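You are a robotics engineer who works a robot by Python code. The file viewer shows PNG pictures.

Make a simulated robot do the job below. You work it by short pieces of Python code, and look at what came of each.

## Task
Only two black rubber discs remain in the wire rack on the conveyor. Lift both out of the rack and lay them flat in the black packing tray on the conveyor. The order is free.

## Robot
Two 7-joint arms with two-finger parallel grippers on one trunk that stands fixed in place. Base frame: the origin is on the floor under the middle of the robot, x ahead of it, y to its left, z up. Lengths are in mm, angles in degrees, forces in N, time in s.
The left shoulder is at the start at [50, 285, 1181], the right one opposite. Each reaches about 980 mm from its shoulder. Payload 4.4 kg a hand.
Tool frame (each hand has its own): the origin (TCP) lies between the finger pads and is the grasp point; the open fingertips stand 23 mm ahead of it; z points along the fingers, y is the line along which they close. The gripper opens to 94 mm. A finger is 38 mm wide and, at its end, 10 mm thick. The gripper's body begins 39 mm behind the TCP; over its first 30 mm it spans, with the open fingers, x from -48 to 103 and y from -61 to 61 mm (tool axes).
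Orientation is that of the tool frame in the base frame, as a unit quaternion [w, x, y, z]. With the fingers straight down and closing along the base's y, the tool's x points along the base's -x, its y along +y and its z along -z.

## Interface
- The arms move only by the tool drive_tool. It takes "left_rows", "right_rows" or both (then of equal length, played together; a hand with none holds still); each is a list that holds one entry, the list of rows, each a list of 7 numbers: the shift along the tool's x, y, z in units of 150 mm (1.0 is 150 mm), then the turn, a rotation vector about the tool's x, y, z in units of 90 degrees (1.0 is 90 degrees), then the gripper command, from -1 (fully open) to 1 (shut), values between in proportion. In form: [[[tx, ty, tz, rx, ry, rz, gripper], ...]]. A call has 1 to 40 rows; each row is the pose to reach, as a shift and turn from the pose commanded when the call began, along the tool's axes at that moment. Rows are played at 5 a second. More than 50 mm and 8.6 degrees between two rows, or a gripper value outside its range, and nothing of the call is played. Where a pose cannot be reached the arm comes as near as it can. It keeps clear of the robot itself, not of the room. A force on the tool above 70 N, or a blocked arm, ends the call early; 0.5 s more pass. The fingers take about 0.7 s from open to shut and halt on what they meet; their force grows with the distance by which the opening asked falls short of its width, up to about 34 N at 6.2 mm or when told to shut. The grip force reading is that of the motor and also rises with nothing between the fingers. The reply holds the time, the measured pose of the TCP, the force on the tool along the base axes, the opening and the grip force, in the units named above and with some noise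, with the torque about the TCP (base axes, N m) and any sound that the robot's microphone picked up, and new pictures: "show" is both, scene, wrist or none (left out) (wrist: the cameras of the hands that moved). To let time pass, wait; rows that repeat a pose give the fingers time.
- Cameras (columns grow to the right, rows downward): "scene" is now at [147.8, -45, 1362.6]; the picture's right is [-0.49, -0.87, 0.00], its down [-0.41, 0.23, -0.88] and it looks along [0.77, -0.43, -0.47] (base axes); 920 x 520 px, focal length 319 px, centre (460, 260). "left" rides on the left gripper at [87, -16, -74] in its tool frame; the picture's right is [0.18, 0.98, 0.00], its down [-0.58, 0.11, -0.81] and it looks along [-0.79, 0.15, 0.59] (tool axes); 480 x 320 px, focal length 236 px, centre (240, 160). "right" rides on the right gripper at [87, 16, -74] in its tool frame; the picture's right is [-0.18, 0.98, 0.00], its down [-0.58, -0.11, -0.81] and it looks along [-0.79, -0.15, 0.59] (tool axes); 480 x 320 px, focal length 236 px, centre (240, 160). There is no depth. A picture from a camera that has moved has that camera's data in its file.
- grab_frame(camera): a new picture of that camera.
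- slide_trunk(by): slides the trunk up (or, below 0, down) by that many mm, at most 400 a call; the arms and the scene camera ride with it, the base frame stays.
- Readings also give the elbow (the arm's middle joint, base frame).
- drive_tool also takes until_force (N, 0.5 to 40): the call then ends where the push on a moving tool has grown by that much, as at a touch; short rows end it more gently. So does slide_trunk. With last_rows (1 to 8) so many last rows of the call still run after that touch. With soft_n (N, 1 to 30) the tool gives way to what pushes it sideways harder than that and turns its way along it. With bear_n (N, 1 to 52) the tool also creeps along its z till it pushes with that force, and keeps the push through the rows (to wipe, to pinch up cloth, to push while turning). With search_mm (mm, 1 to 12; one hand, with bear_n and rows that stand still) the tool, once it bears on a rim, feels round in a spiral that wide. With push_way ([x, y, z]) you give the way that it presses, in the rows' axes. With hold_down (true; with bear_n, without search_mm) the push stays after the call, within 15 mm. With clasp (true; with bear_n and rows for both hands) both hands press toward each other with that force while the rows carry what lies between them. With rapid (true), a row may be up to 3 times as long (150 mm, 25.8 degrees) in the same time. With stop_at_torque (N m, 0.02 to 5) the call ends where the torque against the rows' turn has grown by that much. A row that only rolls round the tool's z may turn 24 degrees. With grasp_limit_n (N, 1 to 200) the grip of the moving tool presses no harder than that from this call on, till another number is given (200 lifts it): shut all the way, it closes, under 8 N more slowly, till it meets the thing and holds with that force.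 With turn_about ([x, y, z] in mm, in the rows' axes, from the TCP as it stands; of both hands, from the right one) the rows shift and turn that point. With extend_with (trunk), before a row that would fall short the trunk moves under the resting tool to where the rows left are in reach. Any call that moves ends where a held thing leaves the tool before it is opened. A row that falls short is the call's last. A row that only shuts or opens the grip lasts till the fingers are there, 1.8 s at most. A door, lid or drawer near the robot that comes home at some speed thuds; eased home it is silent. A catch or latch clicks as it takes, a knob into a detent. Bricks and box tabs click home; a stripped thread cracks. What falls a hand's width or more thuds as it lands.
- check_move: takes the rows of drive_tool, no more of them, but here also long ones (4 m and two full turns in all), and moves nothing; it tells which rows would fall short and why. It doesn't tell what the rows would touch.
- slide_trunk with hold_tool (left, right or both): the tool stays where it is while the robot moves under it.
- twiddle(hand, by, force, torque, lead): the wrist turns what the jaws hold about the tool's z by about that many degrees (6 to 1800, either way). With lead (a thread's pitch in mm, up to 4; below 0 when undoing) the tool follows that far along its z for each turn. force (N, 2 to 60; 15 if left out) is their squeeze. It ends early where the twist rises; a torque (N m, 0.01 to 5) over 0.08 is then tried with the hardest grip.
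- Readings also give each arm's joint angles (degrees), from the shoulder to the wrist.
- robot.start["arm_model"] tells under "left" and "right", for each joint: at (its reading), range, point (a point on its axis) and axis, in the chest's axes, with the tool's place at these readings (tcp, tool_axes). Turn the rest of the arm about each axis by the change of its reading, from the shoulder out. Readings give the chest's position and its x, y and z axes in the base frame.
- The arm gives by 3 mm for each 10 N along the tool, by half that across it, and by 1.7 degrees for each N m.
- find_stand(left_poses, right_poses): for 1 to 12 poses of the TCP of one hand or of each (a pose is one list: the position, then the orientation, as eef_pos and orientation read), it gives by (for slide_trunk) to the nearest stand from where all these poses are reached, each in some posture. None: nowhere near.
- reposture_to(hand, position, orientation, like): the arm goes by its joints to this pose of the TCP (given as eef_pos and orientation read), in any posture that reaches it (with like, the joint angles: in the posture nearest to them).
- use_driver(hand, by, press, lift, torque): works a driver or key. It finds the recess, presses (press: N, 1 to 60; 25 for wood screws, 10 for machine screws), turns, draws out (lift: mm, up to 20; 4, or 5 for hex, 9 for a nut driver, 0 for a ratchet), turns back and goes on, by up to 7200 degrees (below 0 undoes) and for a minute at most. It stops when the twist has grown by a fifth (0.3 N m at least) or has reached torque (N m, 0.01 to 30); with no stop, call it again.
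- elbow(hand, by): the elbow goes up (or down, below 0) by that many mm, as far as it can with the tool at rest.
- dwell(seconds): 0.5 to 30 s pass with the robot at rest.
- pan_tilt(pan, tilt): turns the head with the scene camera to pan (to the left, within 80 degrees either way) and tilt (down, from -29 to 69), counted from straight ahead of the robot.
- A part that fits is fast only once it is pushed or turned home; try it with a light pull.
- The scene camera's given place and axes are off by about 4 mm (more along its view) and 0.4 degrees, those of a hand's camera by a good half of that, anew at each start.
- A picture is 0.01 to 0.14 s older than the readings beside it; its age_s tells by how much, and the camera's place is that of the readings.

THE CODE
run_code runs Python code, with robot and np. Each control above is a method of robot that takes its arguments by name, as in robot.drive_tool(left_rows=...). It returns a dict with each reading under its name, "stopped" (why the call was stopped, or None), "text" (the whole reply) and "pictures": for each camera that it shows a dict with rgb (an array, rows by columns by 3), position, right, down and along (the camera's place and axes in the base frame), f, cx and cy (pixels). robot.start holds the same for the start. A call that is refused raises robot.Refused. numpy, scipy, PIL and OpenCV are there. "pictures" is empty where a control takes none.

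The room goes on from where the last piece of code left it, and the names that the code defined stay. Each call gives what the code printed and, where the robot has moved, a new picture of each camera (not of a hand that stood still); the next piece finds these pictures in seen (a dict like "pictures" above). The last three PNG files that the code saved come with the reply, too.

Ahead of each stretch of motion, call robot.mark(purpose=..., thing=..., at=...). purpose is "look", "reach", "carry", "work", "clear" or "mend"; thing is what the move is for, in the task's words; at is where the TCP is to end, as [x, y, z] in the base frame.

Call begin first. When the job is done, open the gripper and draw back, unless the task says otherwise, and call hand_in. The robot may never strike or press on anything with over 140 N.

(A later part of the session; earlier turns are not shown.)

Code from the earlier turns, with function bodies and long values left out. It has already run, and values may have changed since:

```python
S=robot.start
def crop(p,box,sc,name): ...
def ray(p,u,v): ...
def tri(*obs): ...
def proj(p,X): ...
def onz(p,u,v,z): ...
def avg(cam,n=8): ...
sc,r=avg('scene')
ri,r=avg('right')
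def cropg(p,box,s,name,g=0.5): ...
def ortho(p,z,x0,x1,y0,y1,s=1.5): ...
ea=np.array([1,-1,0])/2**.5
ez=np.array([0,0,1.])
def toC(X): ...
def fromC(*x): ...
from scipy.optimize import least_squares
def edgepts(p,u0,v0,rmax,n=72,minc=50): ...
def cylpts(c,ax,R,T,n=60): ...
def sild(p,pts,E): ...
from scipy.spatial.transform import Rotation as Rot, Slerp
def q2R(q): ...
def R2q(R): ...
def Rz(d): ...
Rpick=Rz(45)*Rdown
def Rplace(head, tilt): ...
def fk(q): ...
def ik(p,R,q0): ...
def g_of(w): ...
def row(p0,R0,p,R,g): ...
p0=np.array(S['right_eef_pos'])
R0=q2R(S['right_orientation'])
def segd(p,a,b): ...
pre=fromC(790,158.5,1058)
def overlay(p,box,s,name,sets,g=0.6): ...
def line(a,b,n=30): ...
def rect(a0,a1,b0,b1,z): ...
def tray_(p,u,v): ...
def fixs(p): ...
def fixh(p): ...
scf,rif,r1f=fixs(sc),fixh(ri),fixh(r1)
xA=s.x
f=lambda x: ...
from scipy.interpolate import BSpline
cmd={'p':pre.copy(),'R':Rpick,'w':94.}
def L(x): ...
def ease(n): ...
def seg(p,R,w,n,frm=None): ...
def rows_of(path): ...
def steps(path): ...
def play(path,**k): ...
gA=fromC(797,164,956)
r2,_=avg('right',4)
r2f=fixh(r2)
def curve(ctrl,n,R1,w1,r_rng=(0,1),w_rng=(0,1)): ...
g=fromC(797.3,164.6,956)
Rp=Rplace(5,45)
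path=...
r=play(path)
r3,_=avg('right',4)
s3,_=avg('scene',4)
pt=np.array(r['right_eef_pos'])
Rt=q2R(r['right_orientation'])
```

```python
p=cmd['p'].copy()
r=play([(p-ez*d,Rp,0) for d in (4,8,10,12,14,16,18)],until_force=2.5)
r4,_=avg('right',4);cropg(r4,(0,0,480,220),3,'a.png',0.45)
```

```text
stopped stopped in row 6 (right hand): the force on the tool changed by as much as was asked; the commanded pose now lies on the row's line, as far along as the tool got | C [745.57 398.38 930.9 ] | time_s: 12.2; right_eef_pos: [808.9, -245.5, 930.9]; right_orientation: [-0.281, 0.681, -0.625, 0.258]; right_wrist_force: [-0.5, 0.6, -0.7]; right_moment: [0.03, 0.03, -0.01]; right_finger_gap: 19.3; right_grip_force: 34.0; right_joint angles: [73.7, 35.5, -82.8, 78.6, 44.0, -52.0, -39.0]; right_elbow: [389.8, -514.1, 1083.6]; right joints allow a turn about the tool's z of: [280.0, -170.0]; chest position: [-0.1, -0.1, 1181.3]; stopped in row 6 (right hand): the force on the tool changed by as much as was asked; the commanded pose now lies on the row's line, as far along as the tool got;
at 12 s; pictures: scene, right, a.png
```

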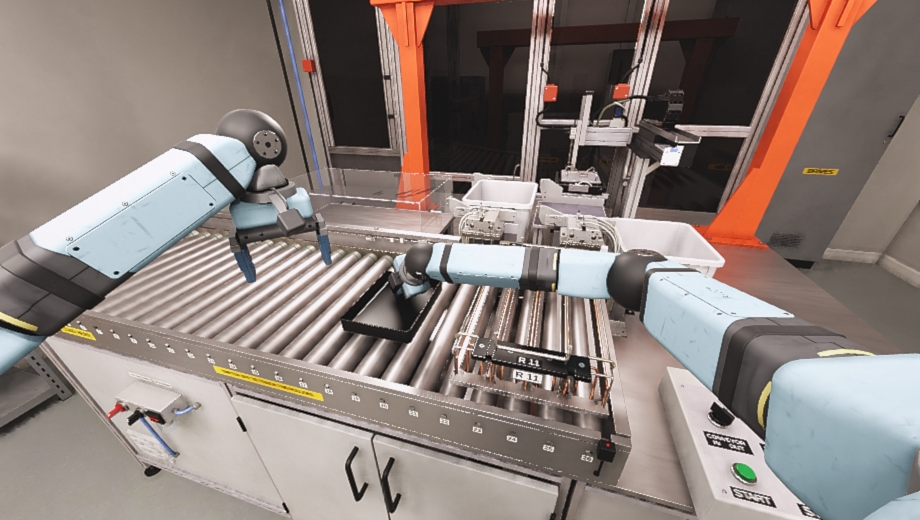

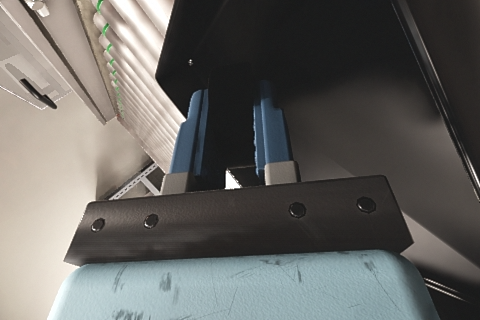

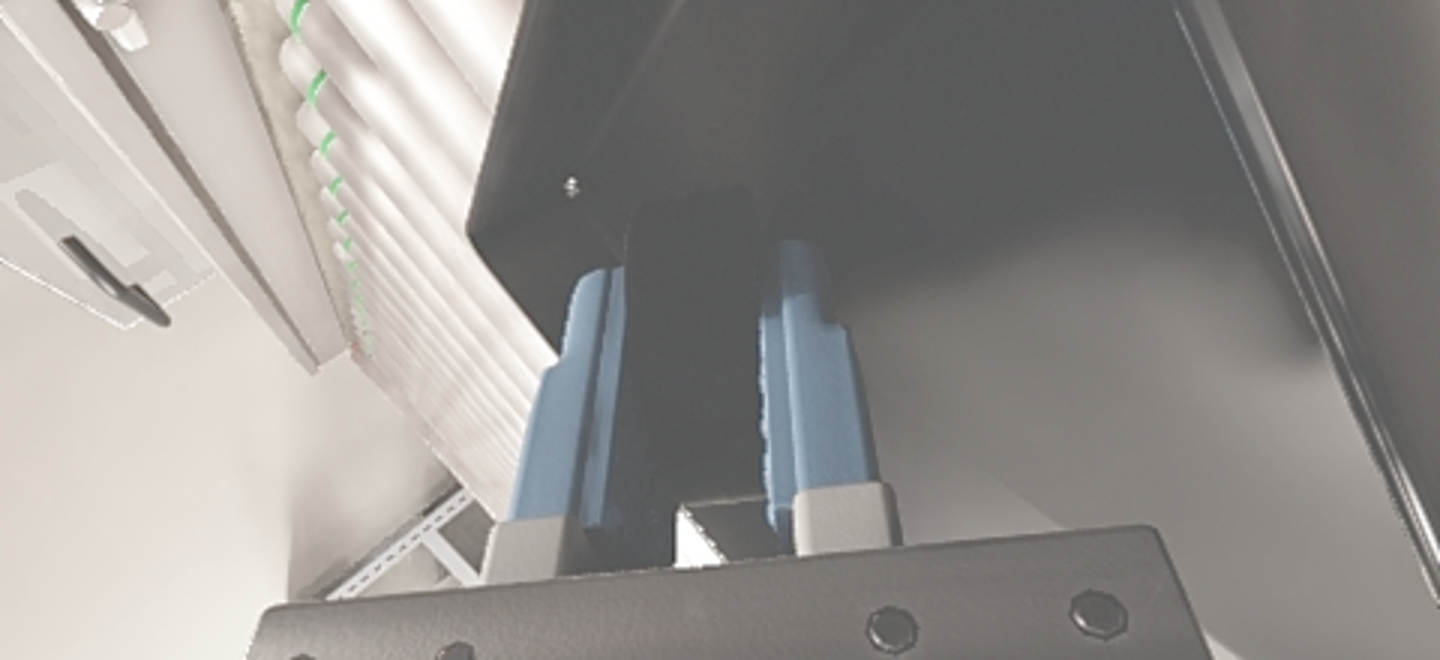

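```python
def release_path(head,R):
    u=Rz(head).apply([1,0,0]);p=cmd['p'].copy()
    return [(p+u*du+ez*dz,R,w) for du,dz,w in [(0,0.3,24),(0,1.5,32),(-3,4,42),(-11,4.5,42),(-21,5,42),(-31,7,42),(-40,14,42),(-45,30,42)]]
path=release_path(5,Rp)
robot.mark(purpose='clear',thing='first black rubber disc',at=L(path[-1][0]))
r=play(path)
r5,_=avg('right',6);s5,_=avg('scene',4)
pt=np.array(r['right_eef_pos'])
overlay(fixh(r5),(0,0,480,220),3,'a.png',[(cylpts(fromC(746,399,900.6),ez,25.4,20),'red')],0.45)
cropg(s5,(330,200,510,360),6,'b.png',0.55)
```

```text
stopped None | C [718.   362.18 960.  ] | time_s: 14.2; right_eef_pos: [763.8, -251.6, 960.0]; right_orientation: [-0.282, 0.681, -0.624, 0.26]; right_wrist_force: [-0.2, -0.9, 0.4]; right_moment: [0.01, 0.01, -0.01]; right_finger_gap: 42.4; right_grip_force: 0.0; right_joint angles: [74.1, 41.0, -81.5, 89.7, 42.9, -57.2, -35.6]; right_elbow: [366.0, -544.9, 1093.1]; right joints allow a turn about the tool's z of: [280.0, -170.0]; chest position: [-0.0, -0.2, 1181.3];
at 14 s; pictures: scene, right, a.png, b.png
```

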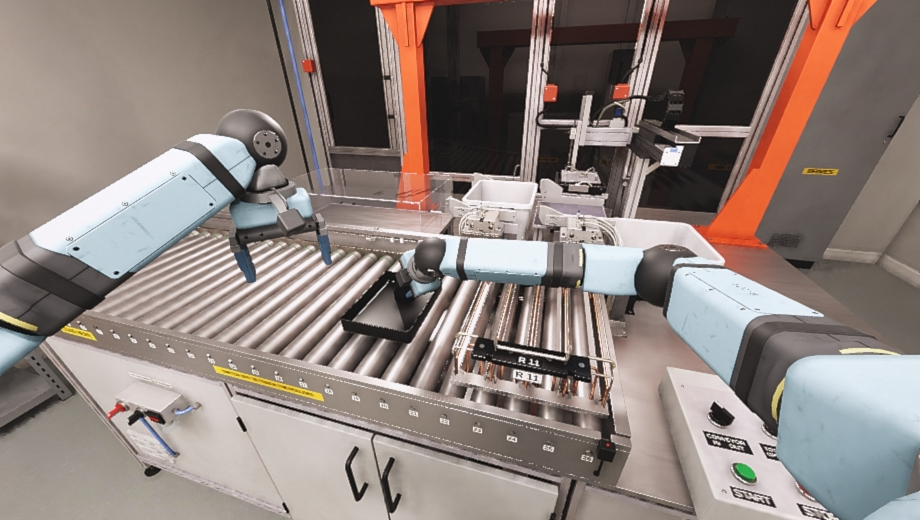

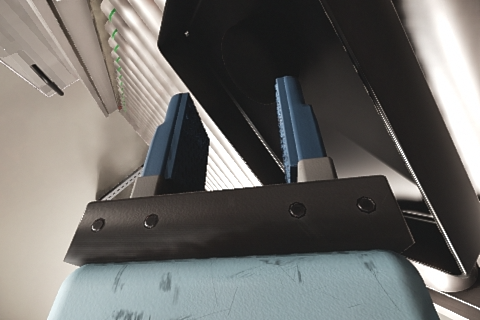

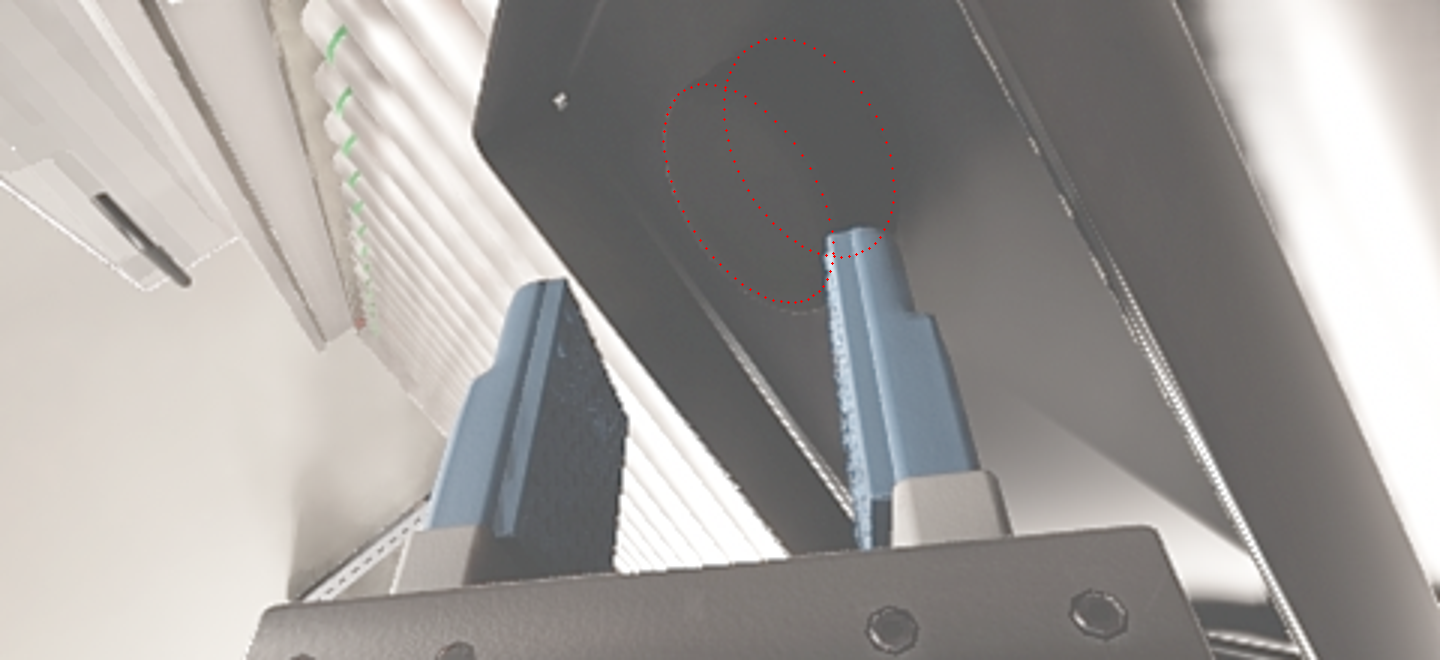

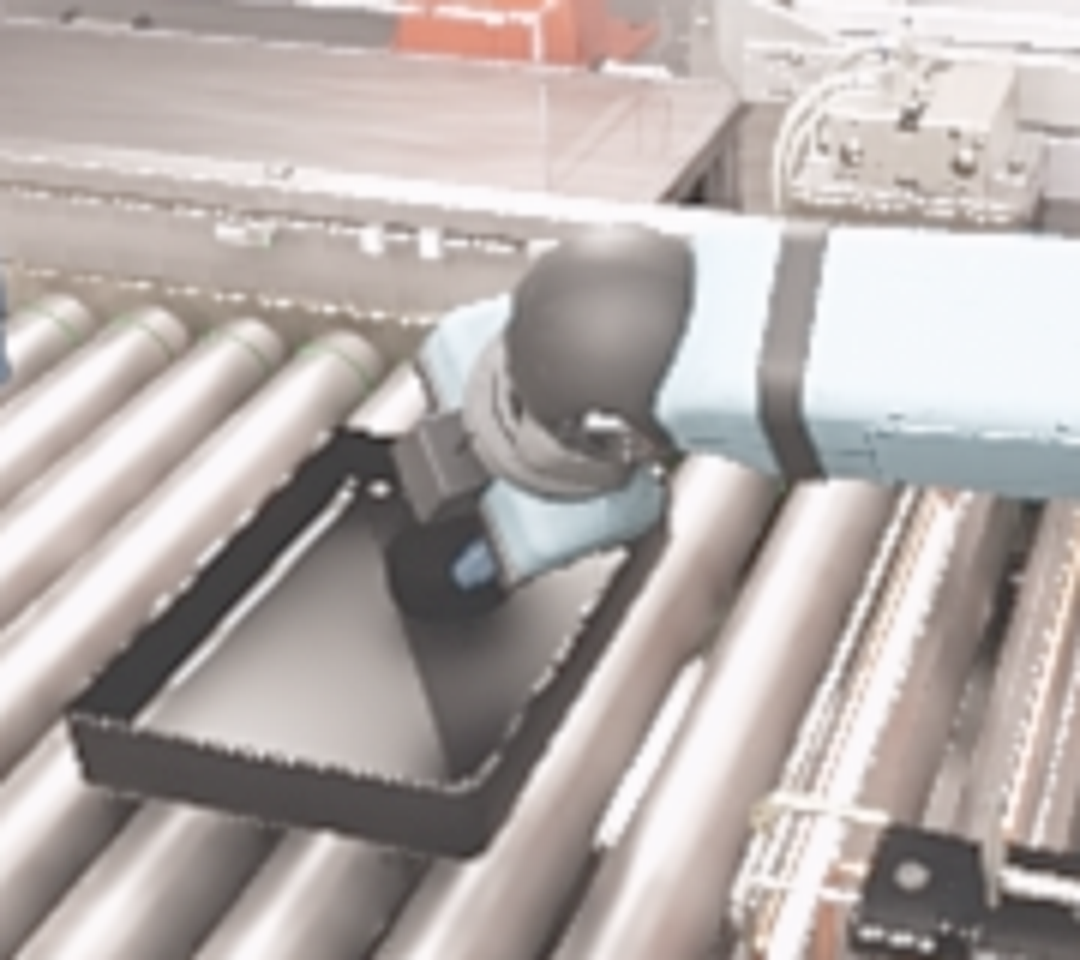

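```python
E2=np.array([(60+u/3,v/3) for u,v in [(174,10),(190,60),(201,110),(205,160),(200,205),(183,238),(150,259),(110,264),(30,274)]]+[(20,74),(40,86),(5,63)])
Es=[(scf,edgepts(sc,527.2,276.3,17)),(rif,edgepts(ri,225.7,173,17)),(r2f,np.repeat(E2,2,0))]
f=lambda x:np.concatenate([sild(p,cylpts(x[:3],ea,25.4,19.7),E) for p,E in Es])
s=least_squares(f,fromC(856,102,934.6),loss='cauchy',f_scale=1.0);print('B',toC(s.x[:3]),np.median(abs(s.fun)));xB=s.x
print('post base',toC(onz(r1f,56,38,978)),toC(onz(r1f,56,38,972)),'post top',toC(onz(r1f,27.3,78,1020)),toC(onz(r1f,27.3,78,1024)))
print('near posts',[toC(tri(*o)[0]) for o in [((scf,440+338/6,320+77/6),(rif,280+980/6,568/6)),((scf,440+782/6,320+160/6),(rif,280+552/6,107/6))]])
t=tri((r1f,121,90),(r2f,60,190),(scf,470+325/9,230+220/9));print('hoop top',toC(t[0]),t[1])
print('cross bar edge',toC(onz(r1f,70,30,970)),toC(onz(r1f,100,73,970)))
print('handle bar',toC(onz(r1f,34,56,1005)),toC(onz(r1f,1,15,1005)))
def box(p,R,x0,x1,y0,y1,z):
    c=[(x0,y0,z),(x1,y0,z),(x1,y1,z),(x0,y1,z),(x0,y0,z)]
    return np.vstack([np.linspace(p+R.apply(a),p+R.apply(b),30) for a,b in zip(c,c[1:])])
pl=np.array(S['left_eef_pos']);Rl=q2R(S['left_orientation'])
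overlay(scf,(215,160,345,295),8,'a.png',[(box(pl,Rl,-27,27,-50,50,-39),'red'),(box(pl,Rl,-30,30,-55,55,-85),'lime'),(box(pl,Rl,-19,19,-57,57,23),'yellow')],0.7)
overlay(scf,(570,175,735,315),7,'b.png',[(box(p0,R0,-27,27,-50,50,-39),'red'),(box(p0,R0,-30,30,-55,55,-85),'lime'),(box(p0,R0,-19,19,-57,57,23),'yellow')],0.7)
overlay(r1f,(0,0,170,130),7,'c.png',[(line((899,126,970),(899,126,1022)),'red'),(line((899,126,1005),(899,15,1005)),'lime')])
```

```text
B [852.64 101.5  936.59] 0.7897892597113128
post base [905.29 124.78 978.  ] [910.42 126.86 972.  ] post top [ 902.27  126.21 1020.  ] [ 897.67  124.26 1024.  ]
near posts [array([ 524.59,  125.72, 1020.42]), array([ 524.16,   13.82, 1021.19])]
hoop top [890.66 166.57 972.68] [5.4, 3.1, 2.5]
cross bar edge [898.72 124.69 970.  ] [900.21 157.15 970.  ]
handle bar [ 902.74  121.98 1005.  ] [ 899.96  100.6  1005.  ]
at 14 s; pictures: a.png, b.png, c.png
```

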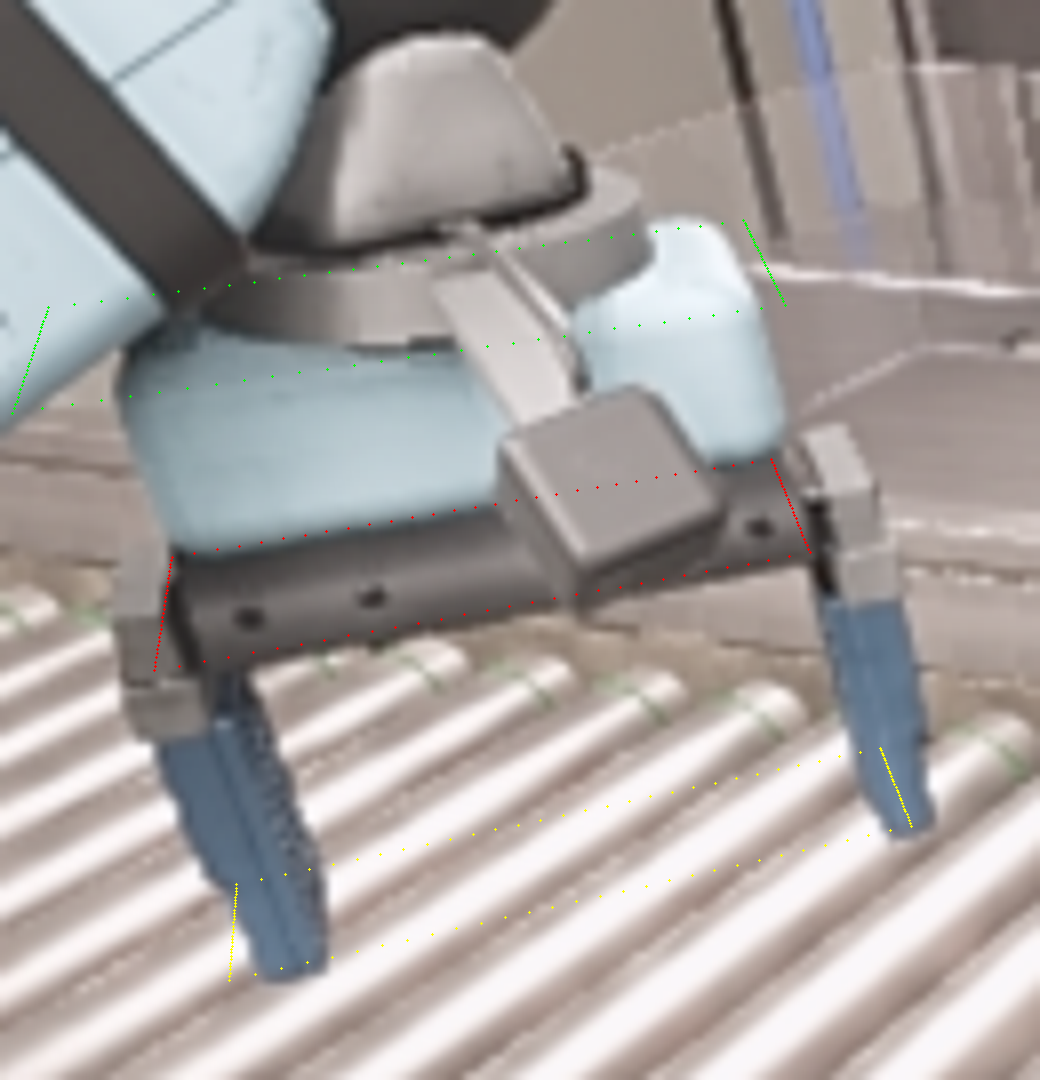

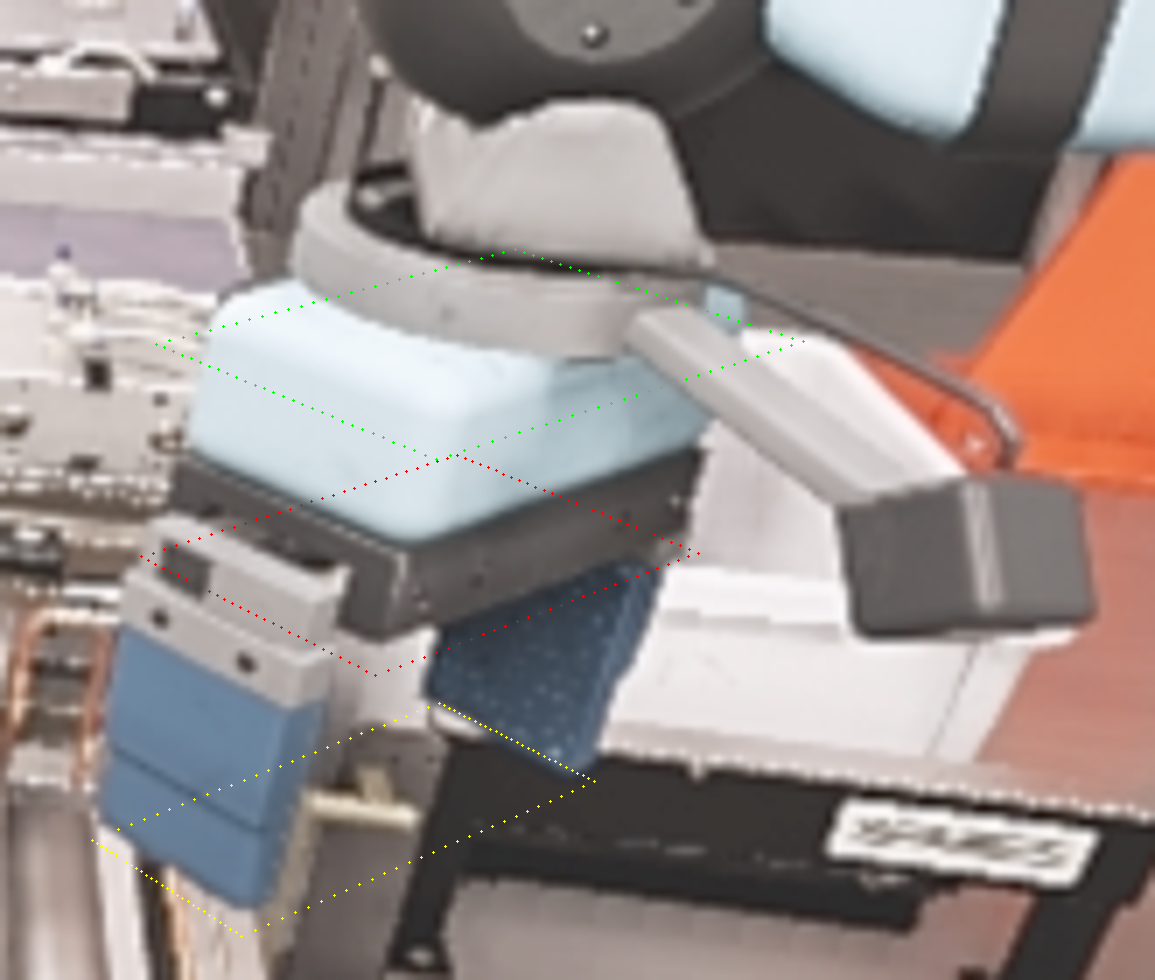

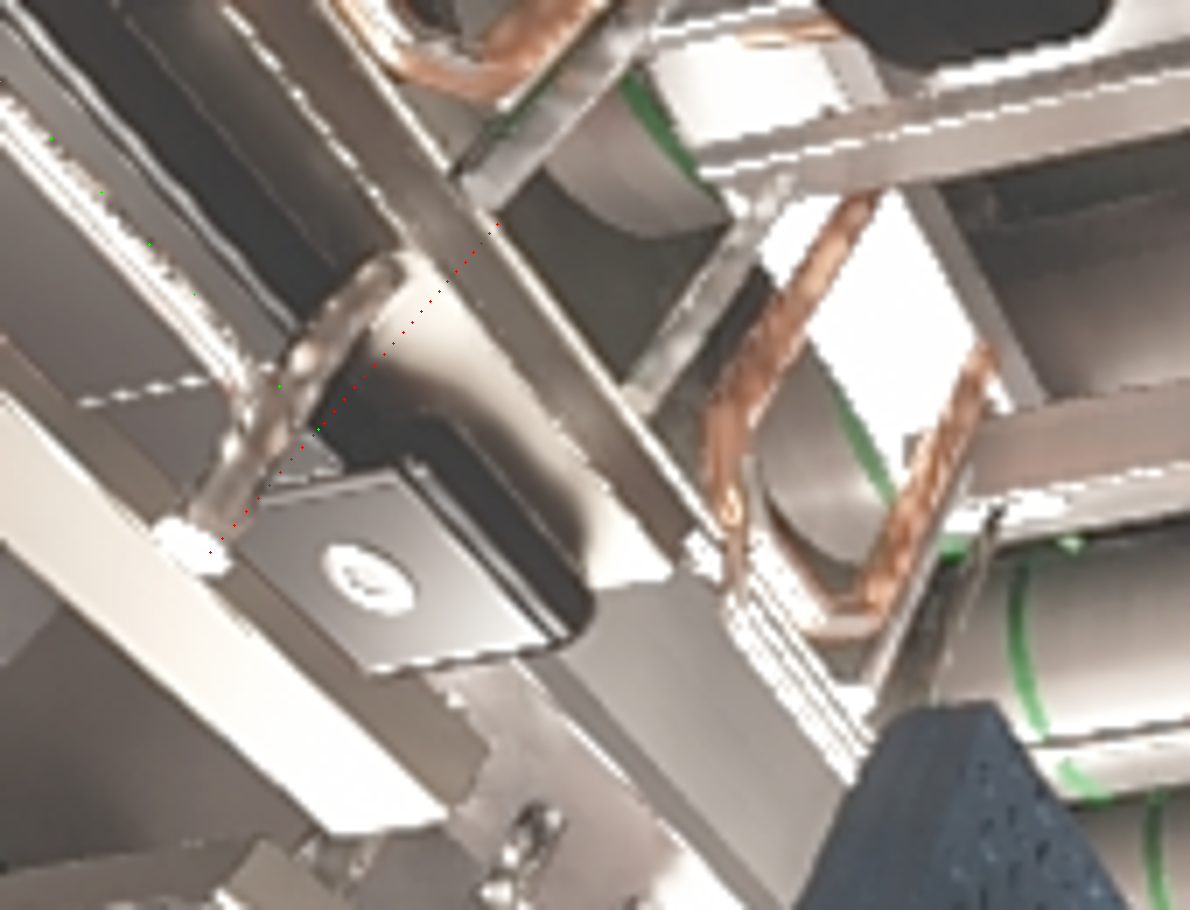

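```python
RB=Rplace(-45,11)
path=curve([fromC(714,357,1010),fromC(735,310,1060),fromC(835,112,1075),fromC(845,101.5,1050),fromC(845,101.5,1005)],17,RB,45,(0.05,0.9))
print(steps(path),robot.check_move(right_rows=rows_of(path))['text'])
robot.mark(purpose='reach',thing='second black rubber disc',at=L(fromC(846,101.5,957.5)))
r=play(path)
r6,_=avg('right',6);s6,_=avg('scene',4);r6f=fixh(r6)
overlay(r6f,(0,0,480,220),3,'a.png',[(cylpts(xB,ea,25.4,19.7),'red'),(line((901,126,975),(901,126,1021)),'lime'),(line((891,101.5-15,900),(891,101.5-15,968)),'yellow'),(line((891,101.5+15,900),(891,101.5+15,968)),'yellow')],0.6)
cropg(s6,(330,200,580,360),5,'b.png',0.55)
```

```text
(np.float64(34.0045773063323), np.float64(7.7234535278687035)) every row is in reach
stopped None | C [ 845.98  101.96 1003.2 ] | time_s: 18.0; right_eef_pos: [670.3, -526.1, 1003.2]; right_orientation: [0.038, -0.38, 0.92, -0.088]; right_wrist_force: [0.1, -0.1, 0.5]; right_moment: [-0.02, -0.03, 0.01]; right_finger_gap: 45.3; right_grip_force: 0.0; right_joint angles: [78.9, 60.3, -76.5, 83.7, 73.9, -88.9, -22.6]; right_elbow: [272.9, -640.2, 1140.6]; right joints allow a turn about the tool's z of: [200.0, -150.0]; chest position: [-0.0, -0.1, 1180.8];
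at 18 s; pictures: scene, right, a.png, b.png
```

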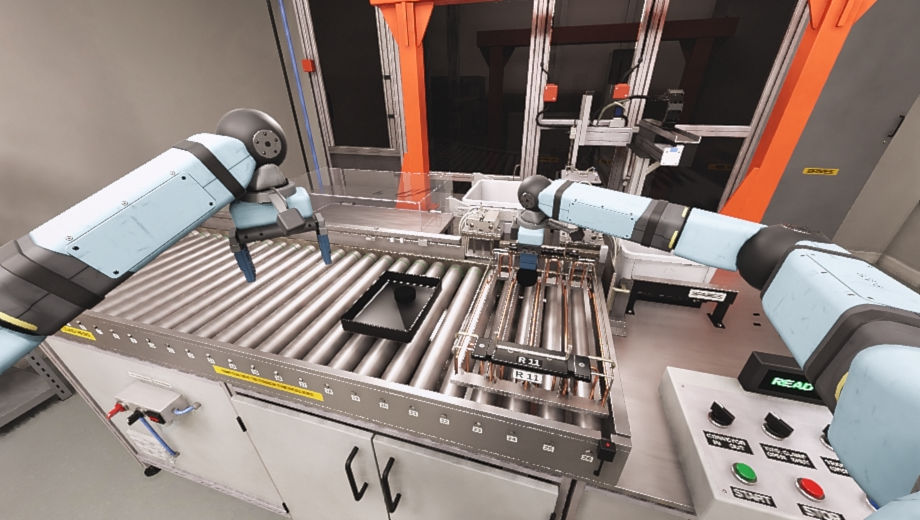

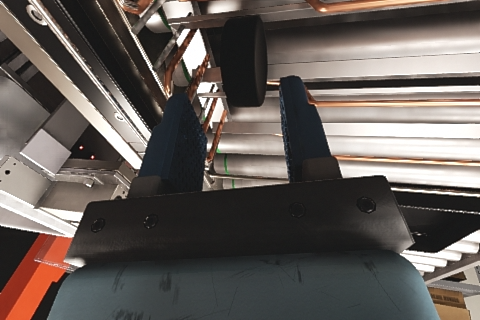

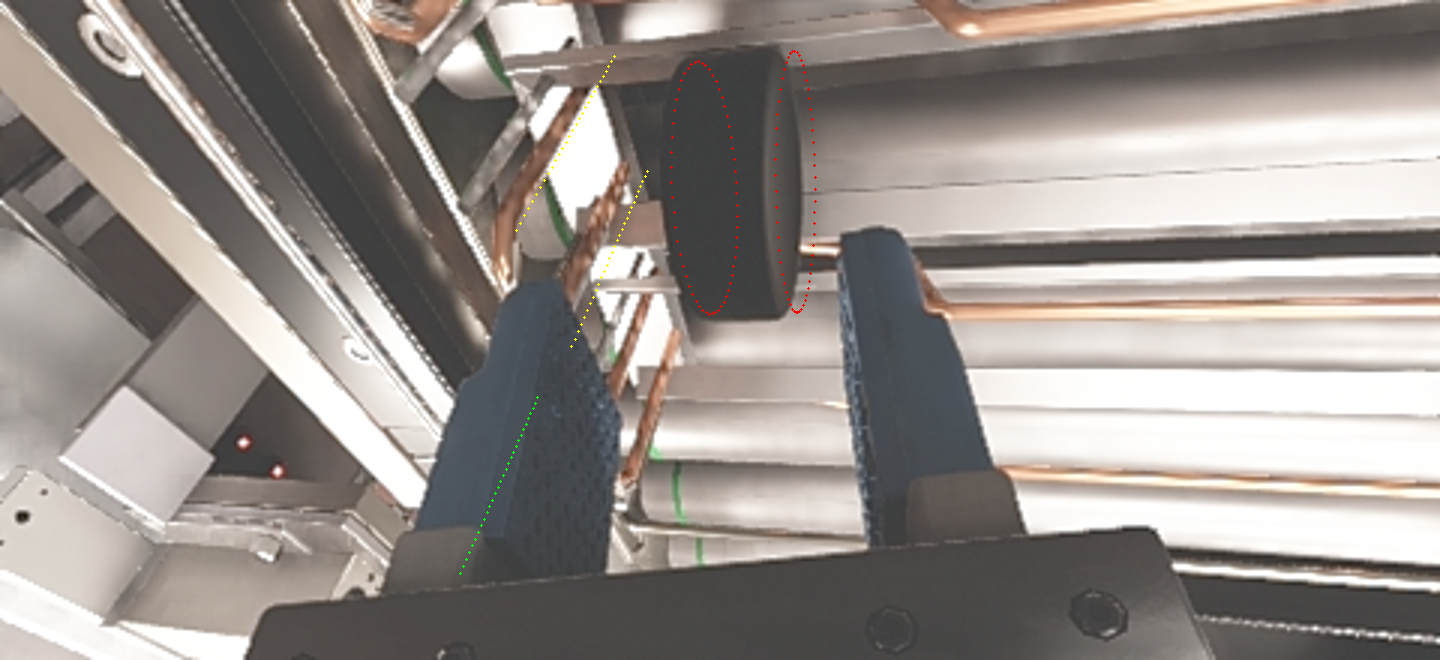

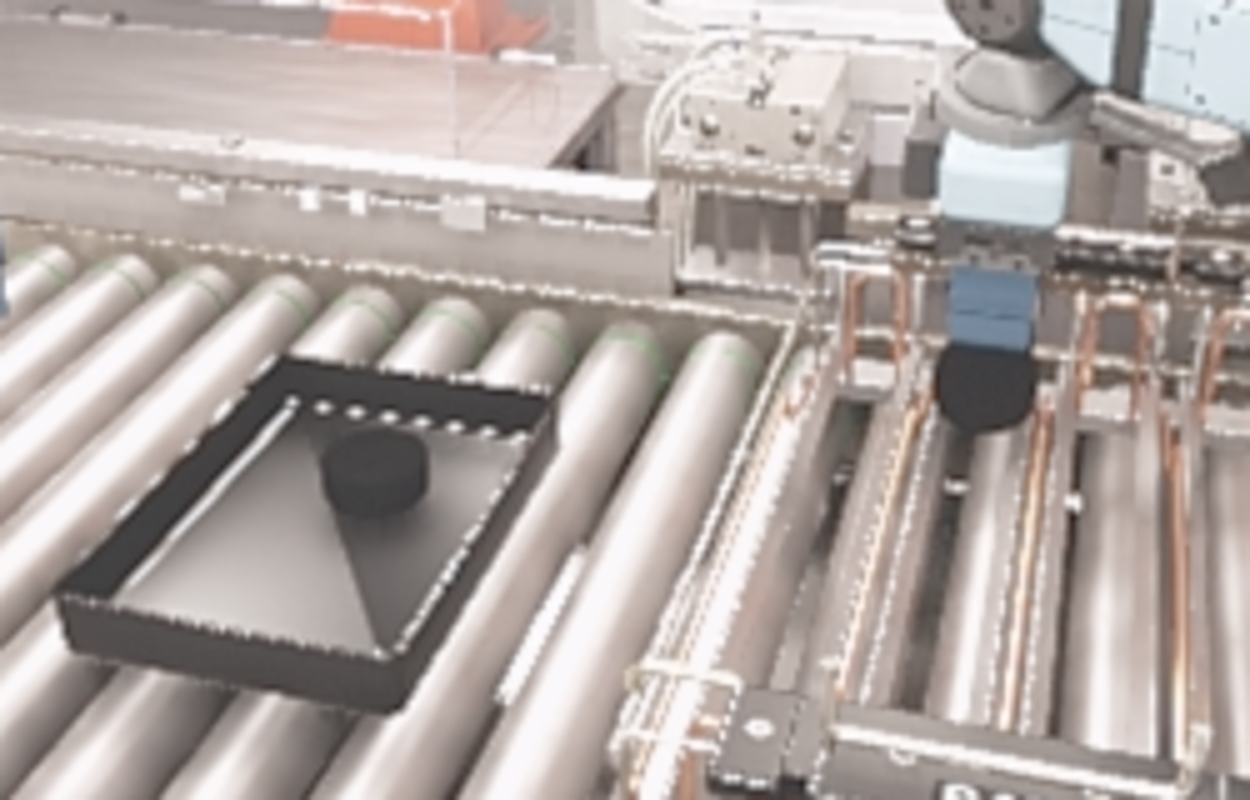

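```python
print('bar',toC(onz(r6f,42,0,1005)),toC(onz(r6f,149,138,1005)))
cmd['p']=np.array(r['right_eef_pos'])
gB=fromC(847.5,101.8,957.5)
p=cmd['p'].copy()
r=play([(p+(gB-p)*s,RB,45) for s in (0.25,0.5,0.75,1)],until_force=4)
r7,_=avg('right',4);cropg(r7,(0,0,480,220),3,'a.png',0.55)
if not r['stopped']:
    r=play([(gB,RB,33),(gB,RB,23),(gB+ez*0.5,RB,0)])
    r8,_=avg('right',4)
    pt=np.array(r['right_eef_pos']);Rt=q2R(r['right_orientation'])
    overlay(fixh(r8),(0,0,480,220),3,'b.png',[(cylpts(pt+Rt.apply([0,0,21.5]),Rt.apply([0,1,0]),25.4,20),'red')])
```

```text
bar [ 895.79   32.34 1005.  ] [ 894.61   96.44 1005.  ]
stopped None | C [847.26 101.12 960.3 ] | time_s: 20.2; right_eef_pos: [670.6, -527.6, 960.3]; right_orientation: [0.038, -0.38, 0.92, -0.088]; right_wrist_force: [-0.5, 0.2, -0.8]; right_moment: [0.0, 0.01, 0.01]; right_finger_gap: 45.3; right_grip_force: 0.0; right_joint angles: [75.2, 60.0, -77.0, 83.1, 72.4, -84.8, -22.2]; right_elbow: [273.0, -637.8, 1128.1]; right joints allow a turn about the tool's z of: [200.0, -150.0]; chest position: [0.1, -0.1, 1180.8];
stopped None | C [847.18 101.05 960.4 ] | time_s: 21.1; right_eef_pos: [670.5, -527.6, 960.4]; right_orientation: [0.038, -0.38, 0.92, -0.088]; right_wrist_force: [0.1, 0.0, 0.0]; right_moment: [0.0, 0.01, -0.03]; right_finger_gap: 19.6; right_grip_force: 34.4; right_joint angles: [75.2, 60.0, -77.0, 83.1, 72.4, -84.9, -22.2]; right_elbow: [273.0, -637.8, 1128.1]; right joints allow a turn about the tool's z of: [200.0, -150.0]; chest position: [-0.0, -0.1, 1180.8];
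at 21 s; pictures: scene, right, a.png, b.png
```

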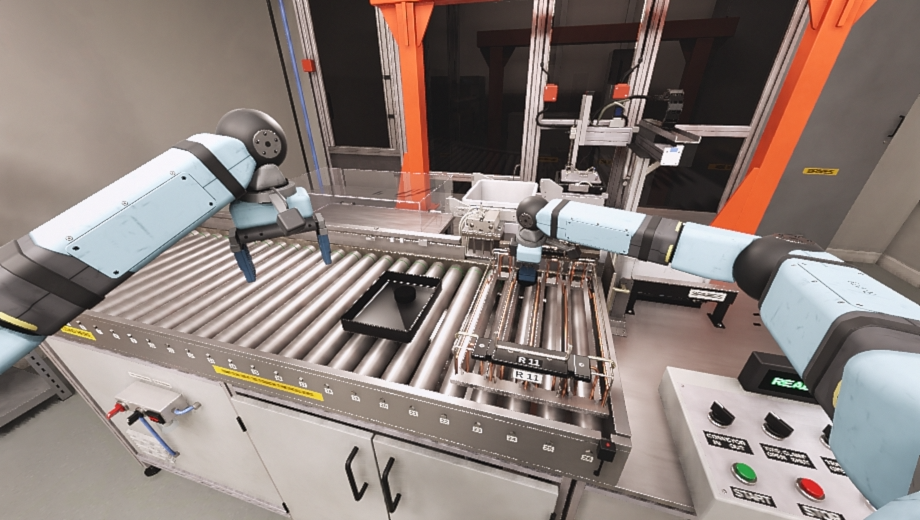

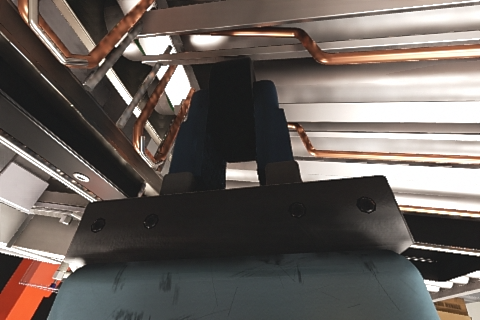

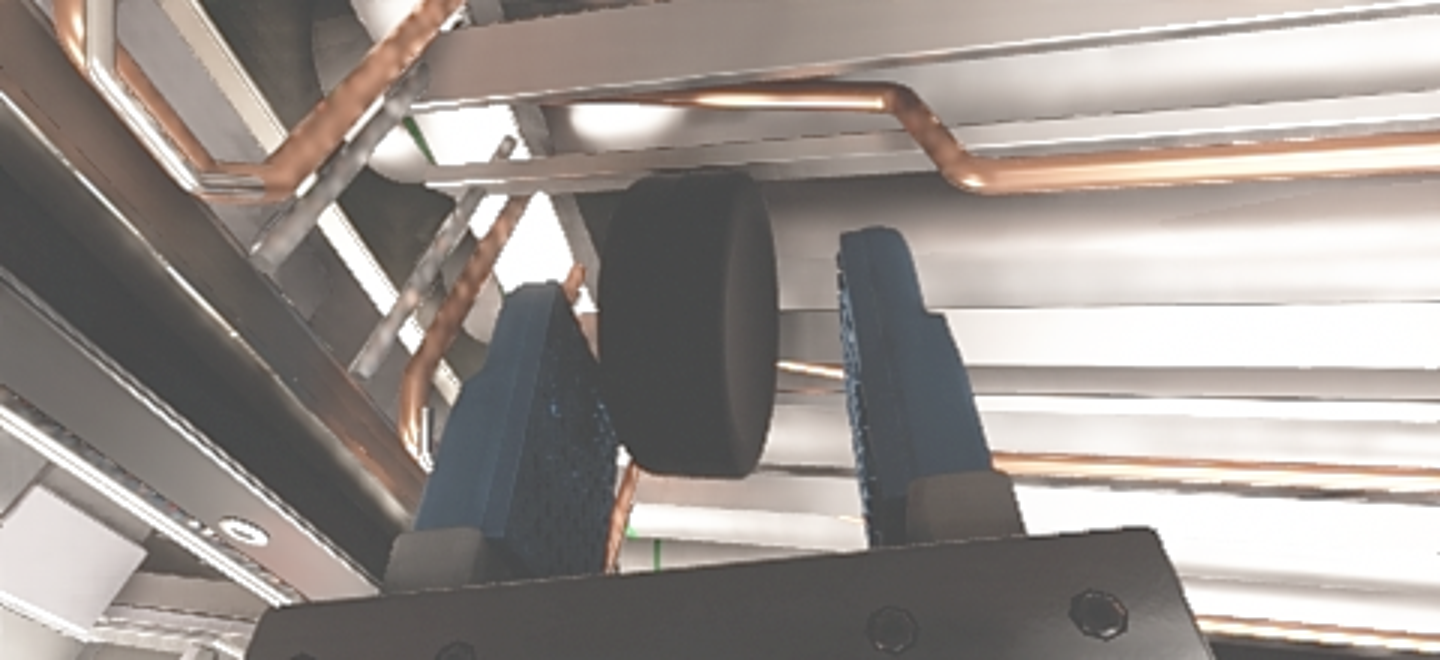

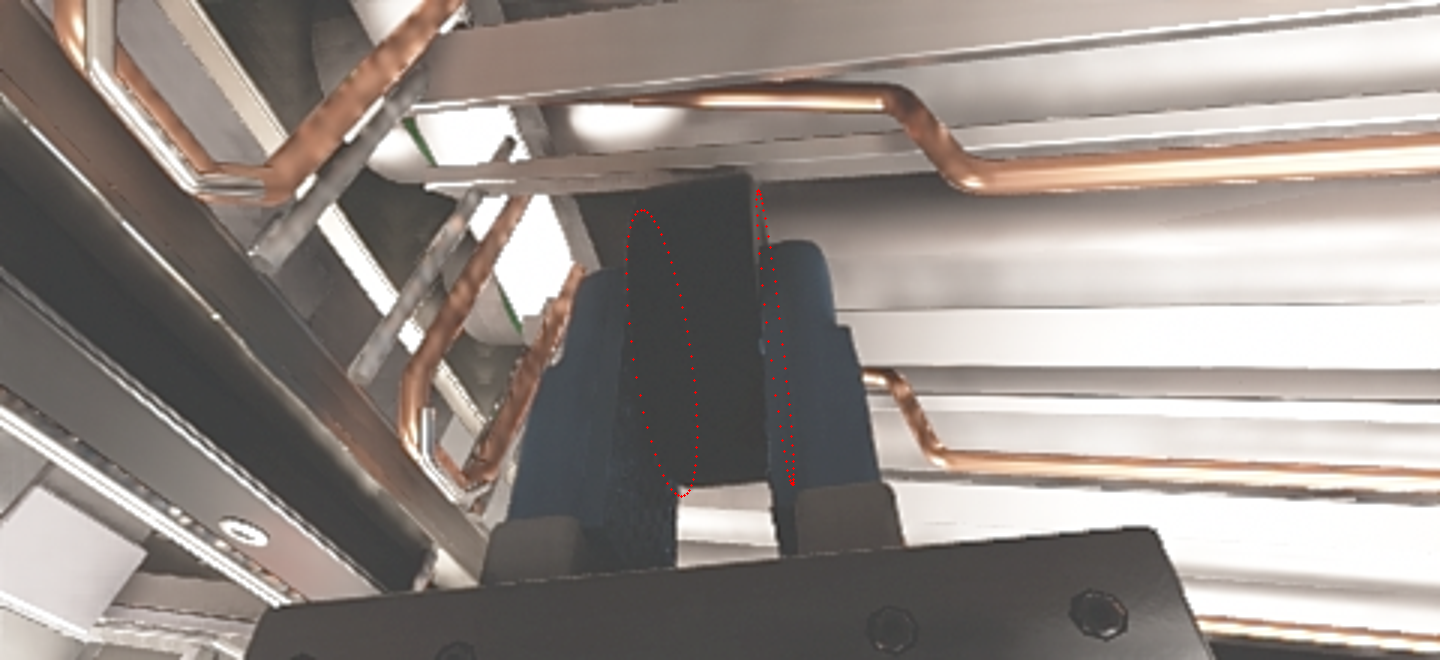

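```python
cmd['p']=np.array(r['right_eef_pos'])
Rp2=Rplace(10,45)
path=curve([fromC(838,101.5,1025),fromC(825,108,1066),fromC(705,335,1058),fromC(668,402,1005),fromC(668,402,942)],20,Rp2,0,(0.14,0.97))
print(steps(path));ck=robot.check_move(right_rows=rows_of(path))['text'];print(ck)
assert 'every row' in ck
robot.mark(purpose='carry',thing='second black rubber disc',at=L(fromC(668,402,933)))
r=play(path)
if not r['stopped'] and r['right_finger_gap']>15:
    p=cmd['p'].copy()
    r=play([(p-ez*d,Rp2,0) for d in (4,7,9,11,13,15,17)],until_force=2.5)
r9,_=avg('right',4);cropg(r9,(0,0,480,220),3,'a.png',0.45)
```

```text
(np.float64(35.63611855952785), np.float64(7.180366332303182))
every row is in reach
stopped None | C [667.3  400.86 941.9 ] | time_s: 25.4; right_eef_pos: [755.3, -188.4, 941.9]; right_orientation: [-0.295, 0.708, -0.594, 0.244]; right_wrist_force: [-0.6, 0.8, -1.0]; right_moment: [-0.01, 0.0, 0.01]; right_finger_gap: 19.4; right_grip_force: 34.2; right_joint angles: [73.0, 36.0, -82.6, 89.5, 41.2, -56.2, -35.3]; right_elbow: [386.2, -515.7, 1078.1]; right joints allow a turn about the tool's z of: [270.0, -180.0]; chest position: [0.1, -0.2, 1181.1];
stopped stopped in row 5 (right hand): the force on the tool changed by as much as was asked; the commanded pose now lies on the row's line, as far along as the tool got | C [667.65 402.77 933.6 ] | time_s: 26.9; right_eef_pos: [756.9, -187.3, 933.6]; right_orientation: [-0.296, 0.707, -0.593, 0.246]; right_wrist_force: [-0.2, -0.2, 0.9]; right_moment: [0.03, -0.01, -0.01]; right_finger_gap: 19.4; right_grip_force: 33.7; right_joint angles: [73.2, 35.8, -83.8, 89.0, 40.8, -55.3, -34.5]; right_elbow: [386.3, -513.9, 1081.1]; right joints allow a turn about the tool's z of: [270.0, -180.0]; chest position: [0.4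, -0.8, 1180.4]; stopped in row 5 (right hand): the force on the tool changed by as much as was asked; the commanded pose now lies on the row's line, as far along as the tool got;
at 27 s; pictures: scene, right, a.png
```

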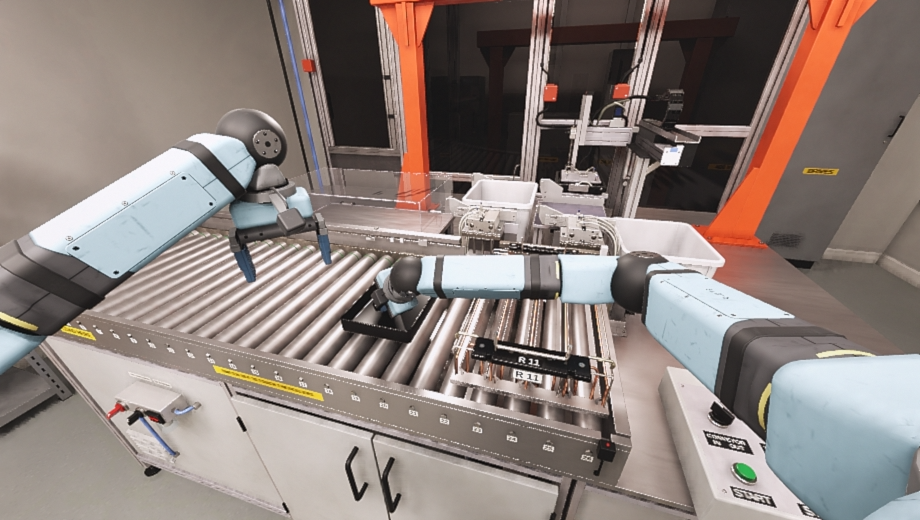

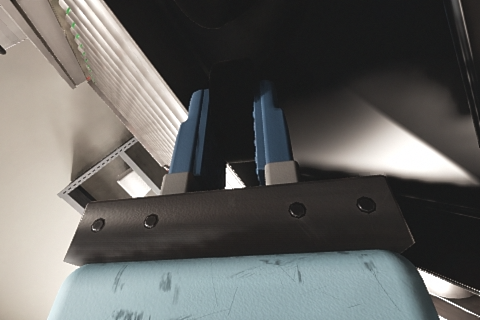

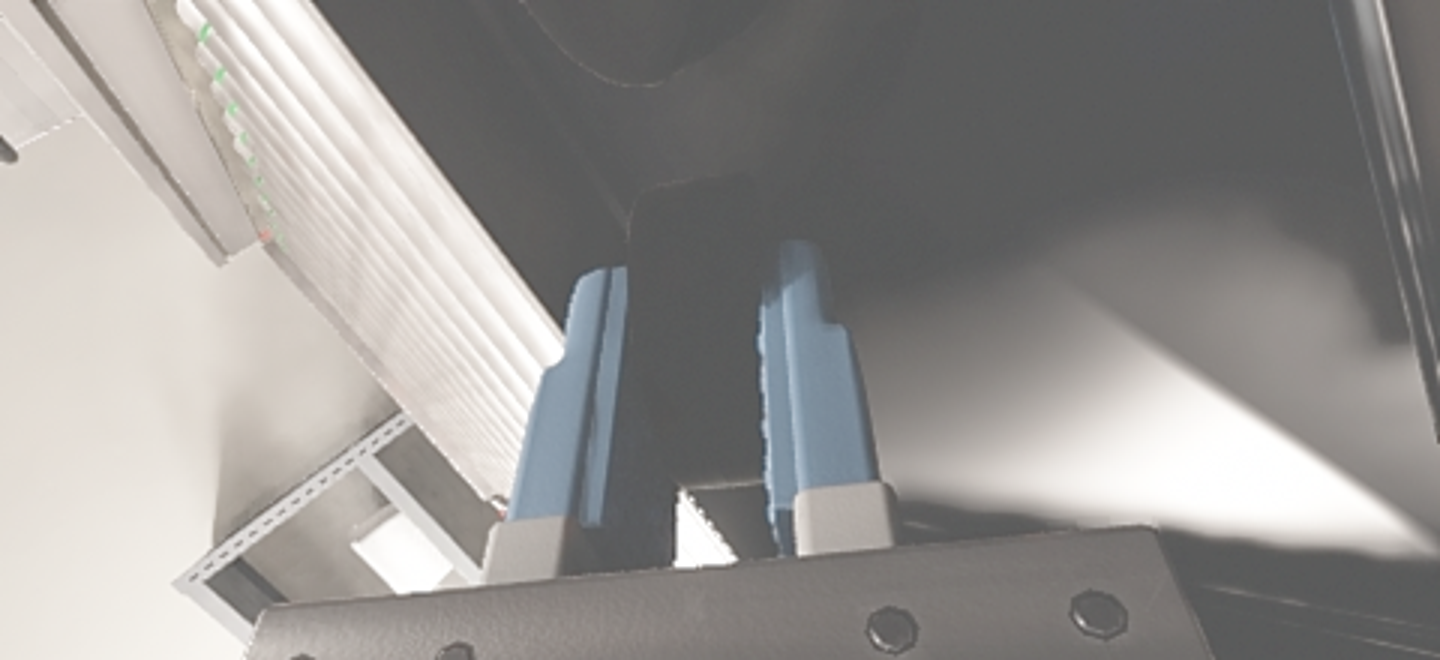

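```python
u=Rz(10).apply([1,0,0]);p=cmd['p'].copy()
path=[(p+u*du+ez*dz,Rp2,w) for du,dz,w in [(0,0,24),(0,0.5,32),(-3,2.5,42),(-11,3,42),(-21,3.5,42),(-31,6,42),(-39,14,42),(-45,31,42)]]
pe=path[-1][0];side=np.array([0,-1.,0])
path+=[(pe+u*du+side*ds+ez*dz,Rp2,w) for du,ds,dz,w in [(-4,2,25,48),(-7,10,53,68),(-9,24,80,88),(-10,40,101,94),(-10,52,114,94),(-10,56,118,94)]]
print(steps(path));ck=robot.check_move(right_rows=rows_of(path))['text'];print(ck)
assert 'every row' in ck
robot.mark(purpose='clear',thing='second black rubber disc',at=L(path[-1][0]))
r=play(path)
s10,_=avg('scene',6);l10,_=avg('left',6)
overlay(fixs(s10),(320,240,480,370),7,'a.png',[(cylpts(fromC(743,399,900.6),ez,25.4,20,30),'red'),(cylpts(fromC(667,402,900.6),ez,25.4,20,30),'red'),(rect(595,807,319,480,918),'lime')],0.55)
cropg(l10,(0,0,240,160),4,'b.png',0.6)
cropg(s10,(430,220,650,430),4,'c.png',0.8)
```

```text
(np.float64(30.638607963635394), np.float64(0.350387806949242))
every row is in reach
stopped None | C [ 675.29  317.35 1083.4 ] | time_s: 30.1; right_eef_pos: [701.9, -253.1, 1083.4]; right_orientation: [-0.292, 0.708, -0.593, 0.246]; right_wrist_force: [0.0, 0.4, -0.5]; right_moment: [0.0, 0.03, 0.02]; right_finger_gap: 94.0; right_grip_force: 0.1; right_joint angles: [83.0, 48.2, -78.4, 103.4, 53.9, -65.8, -40.3]; right_elbow: [344.1, -585.7, 1148.3]; right joints allow a turn about the tool's z of: [280.0, -140.0]; chest position: [0.2, -0.3, 1178.8];
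at 30 s; pictures: scene, right, a.png, b.png, c.png
```

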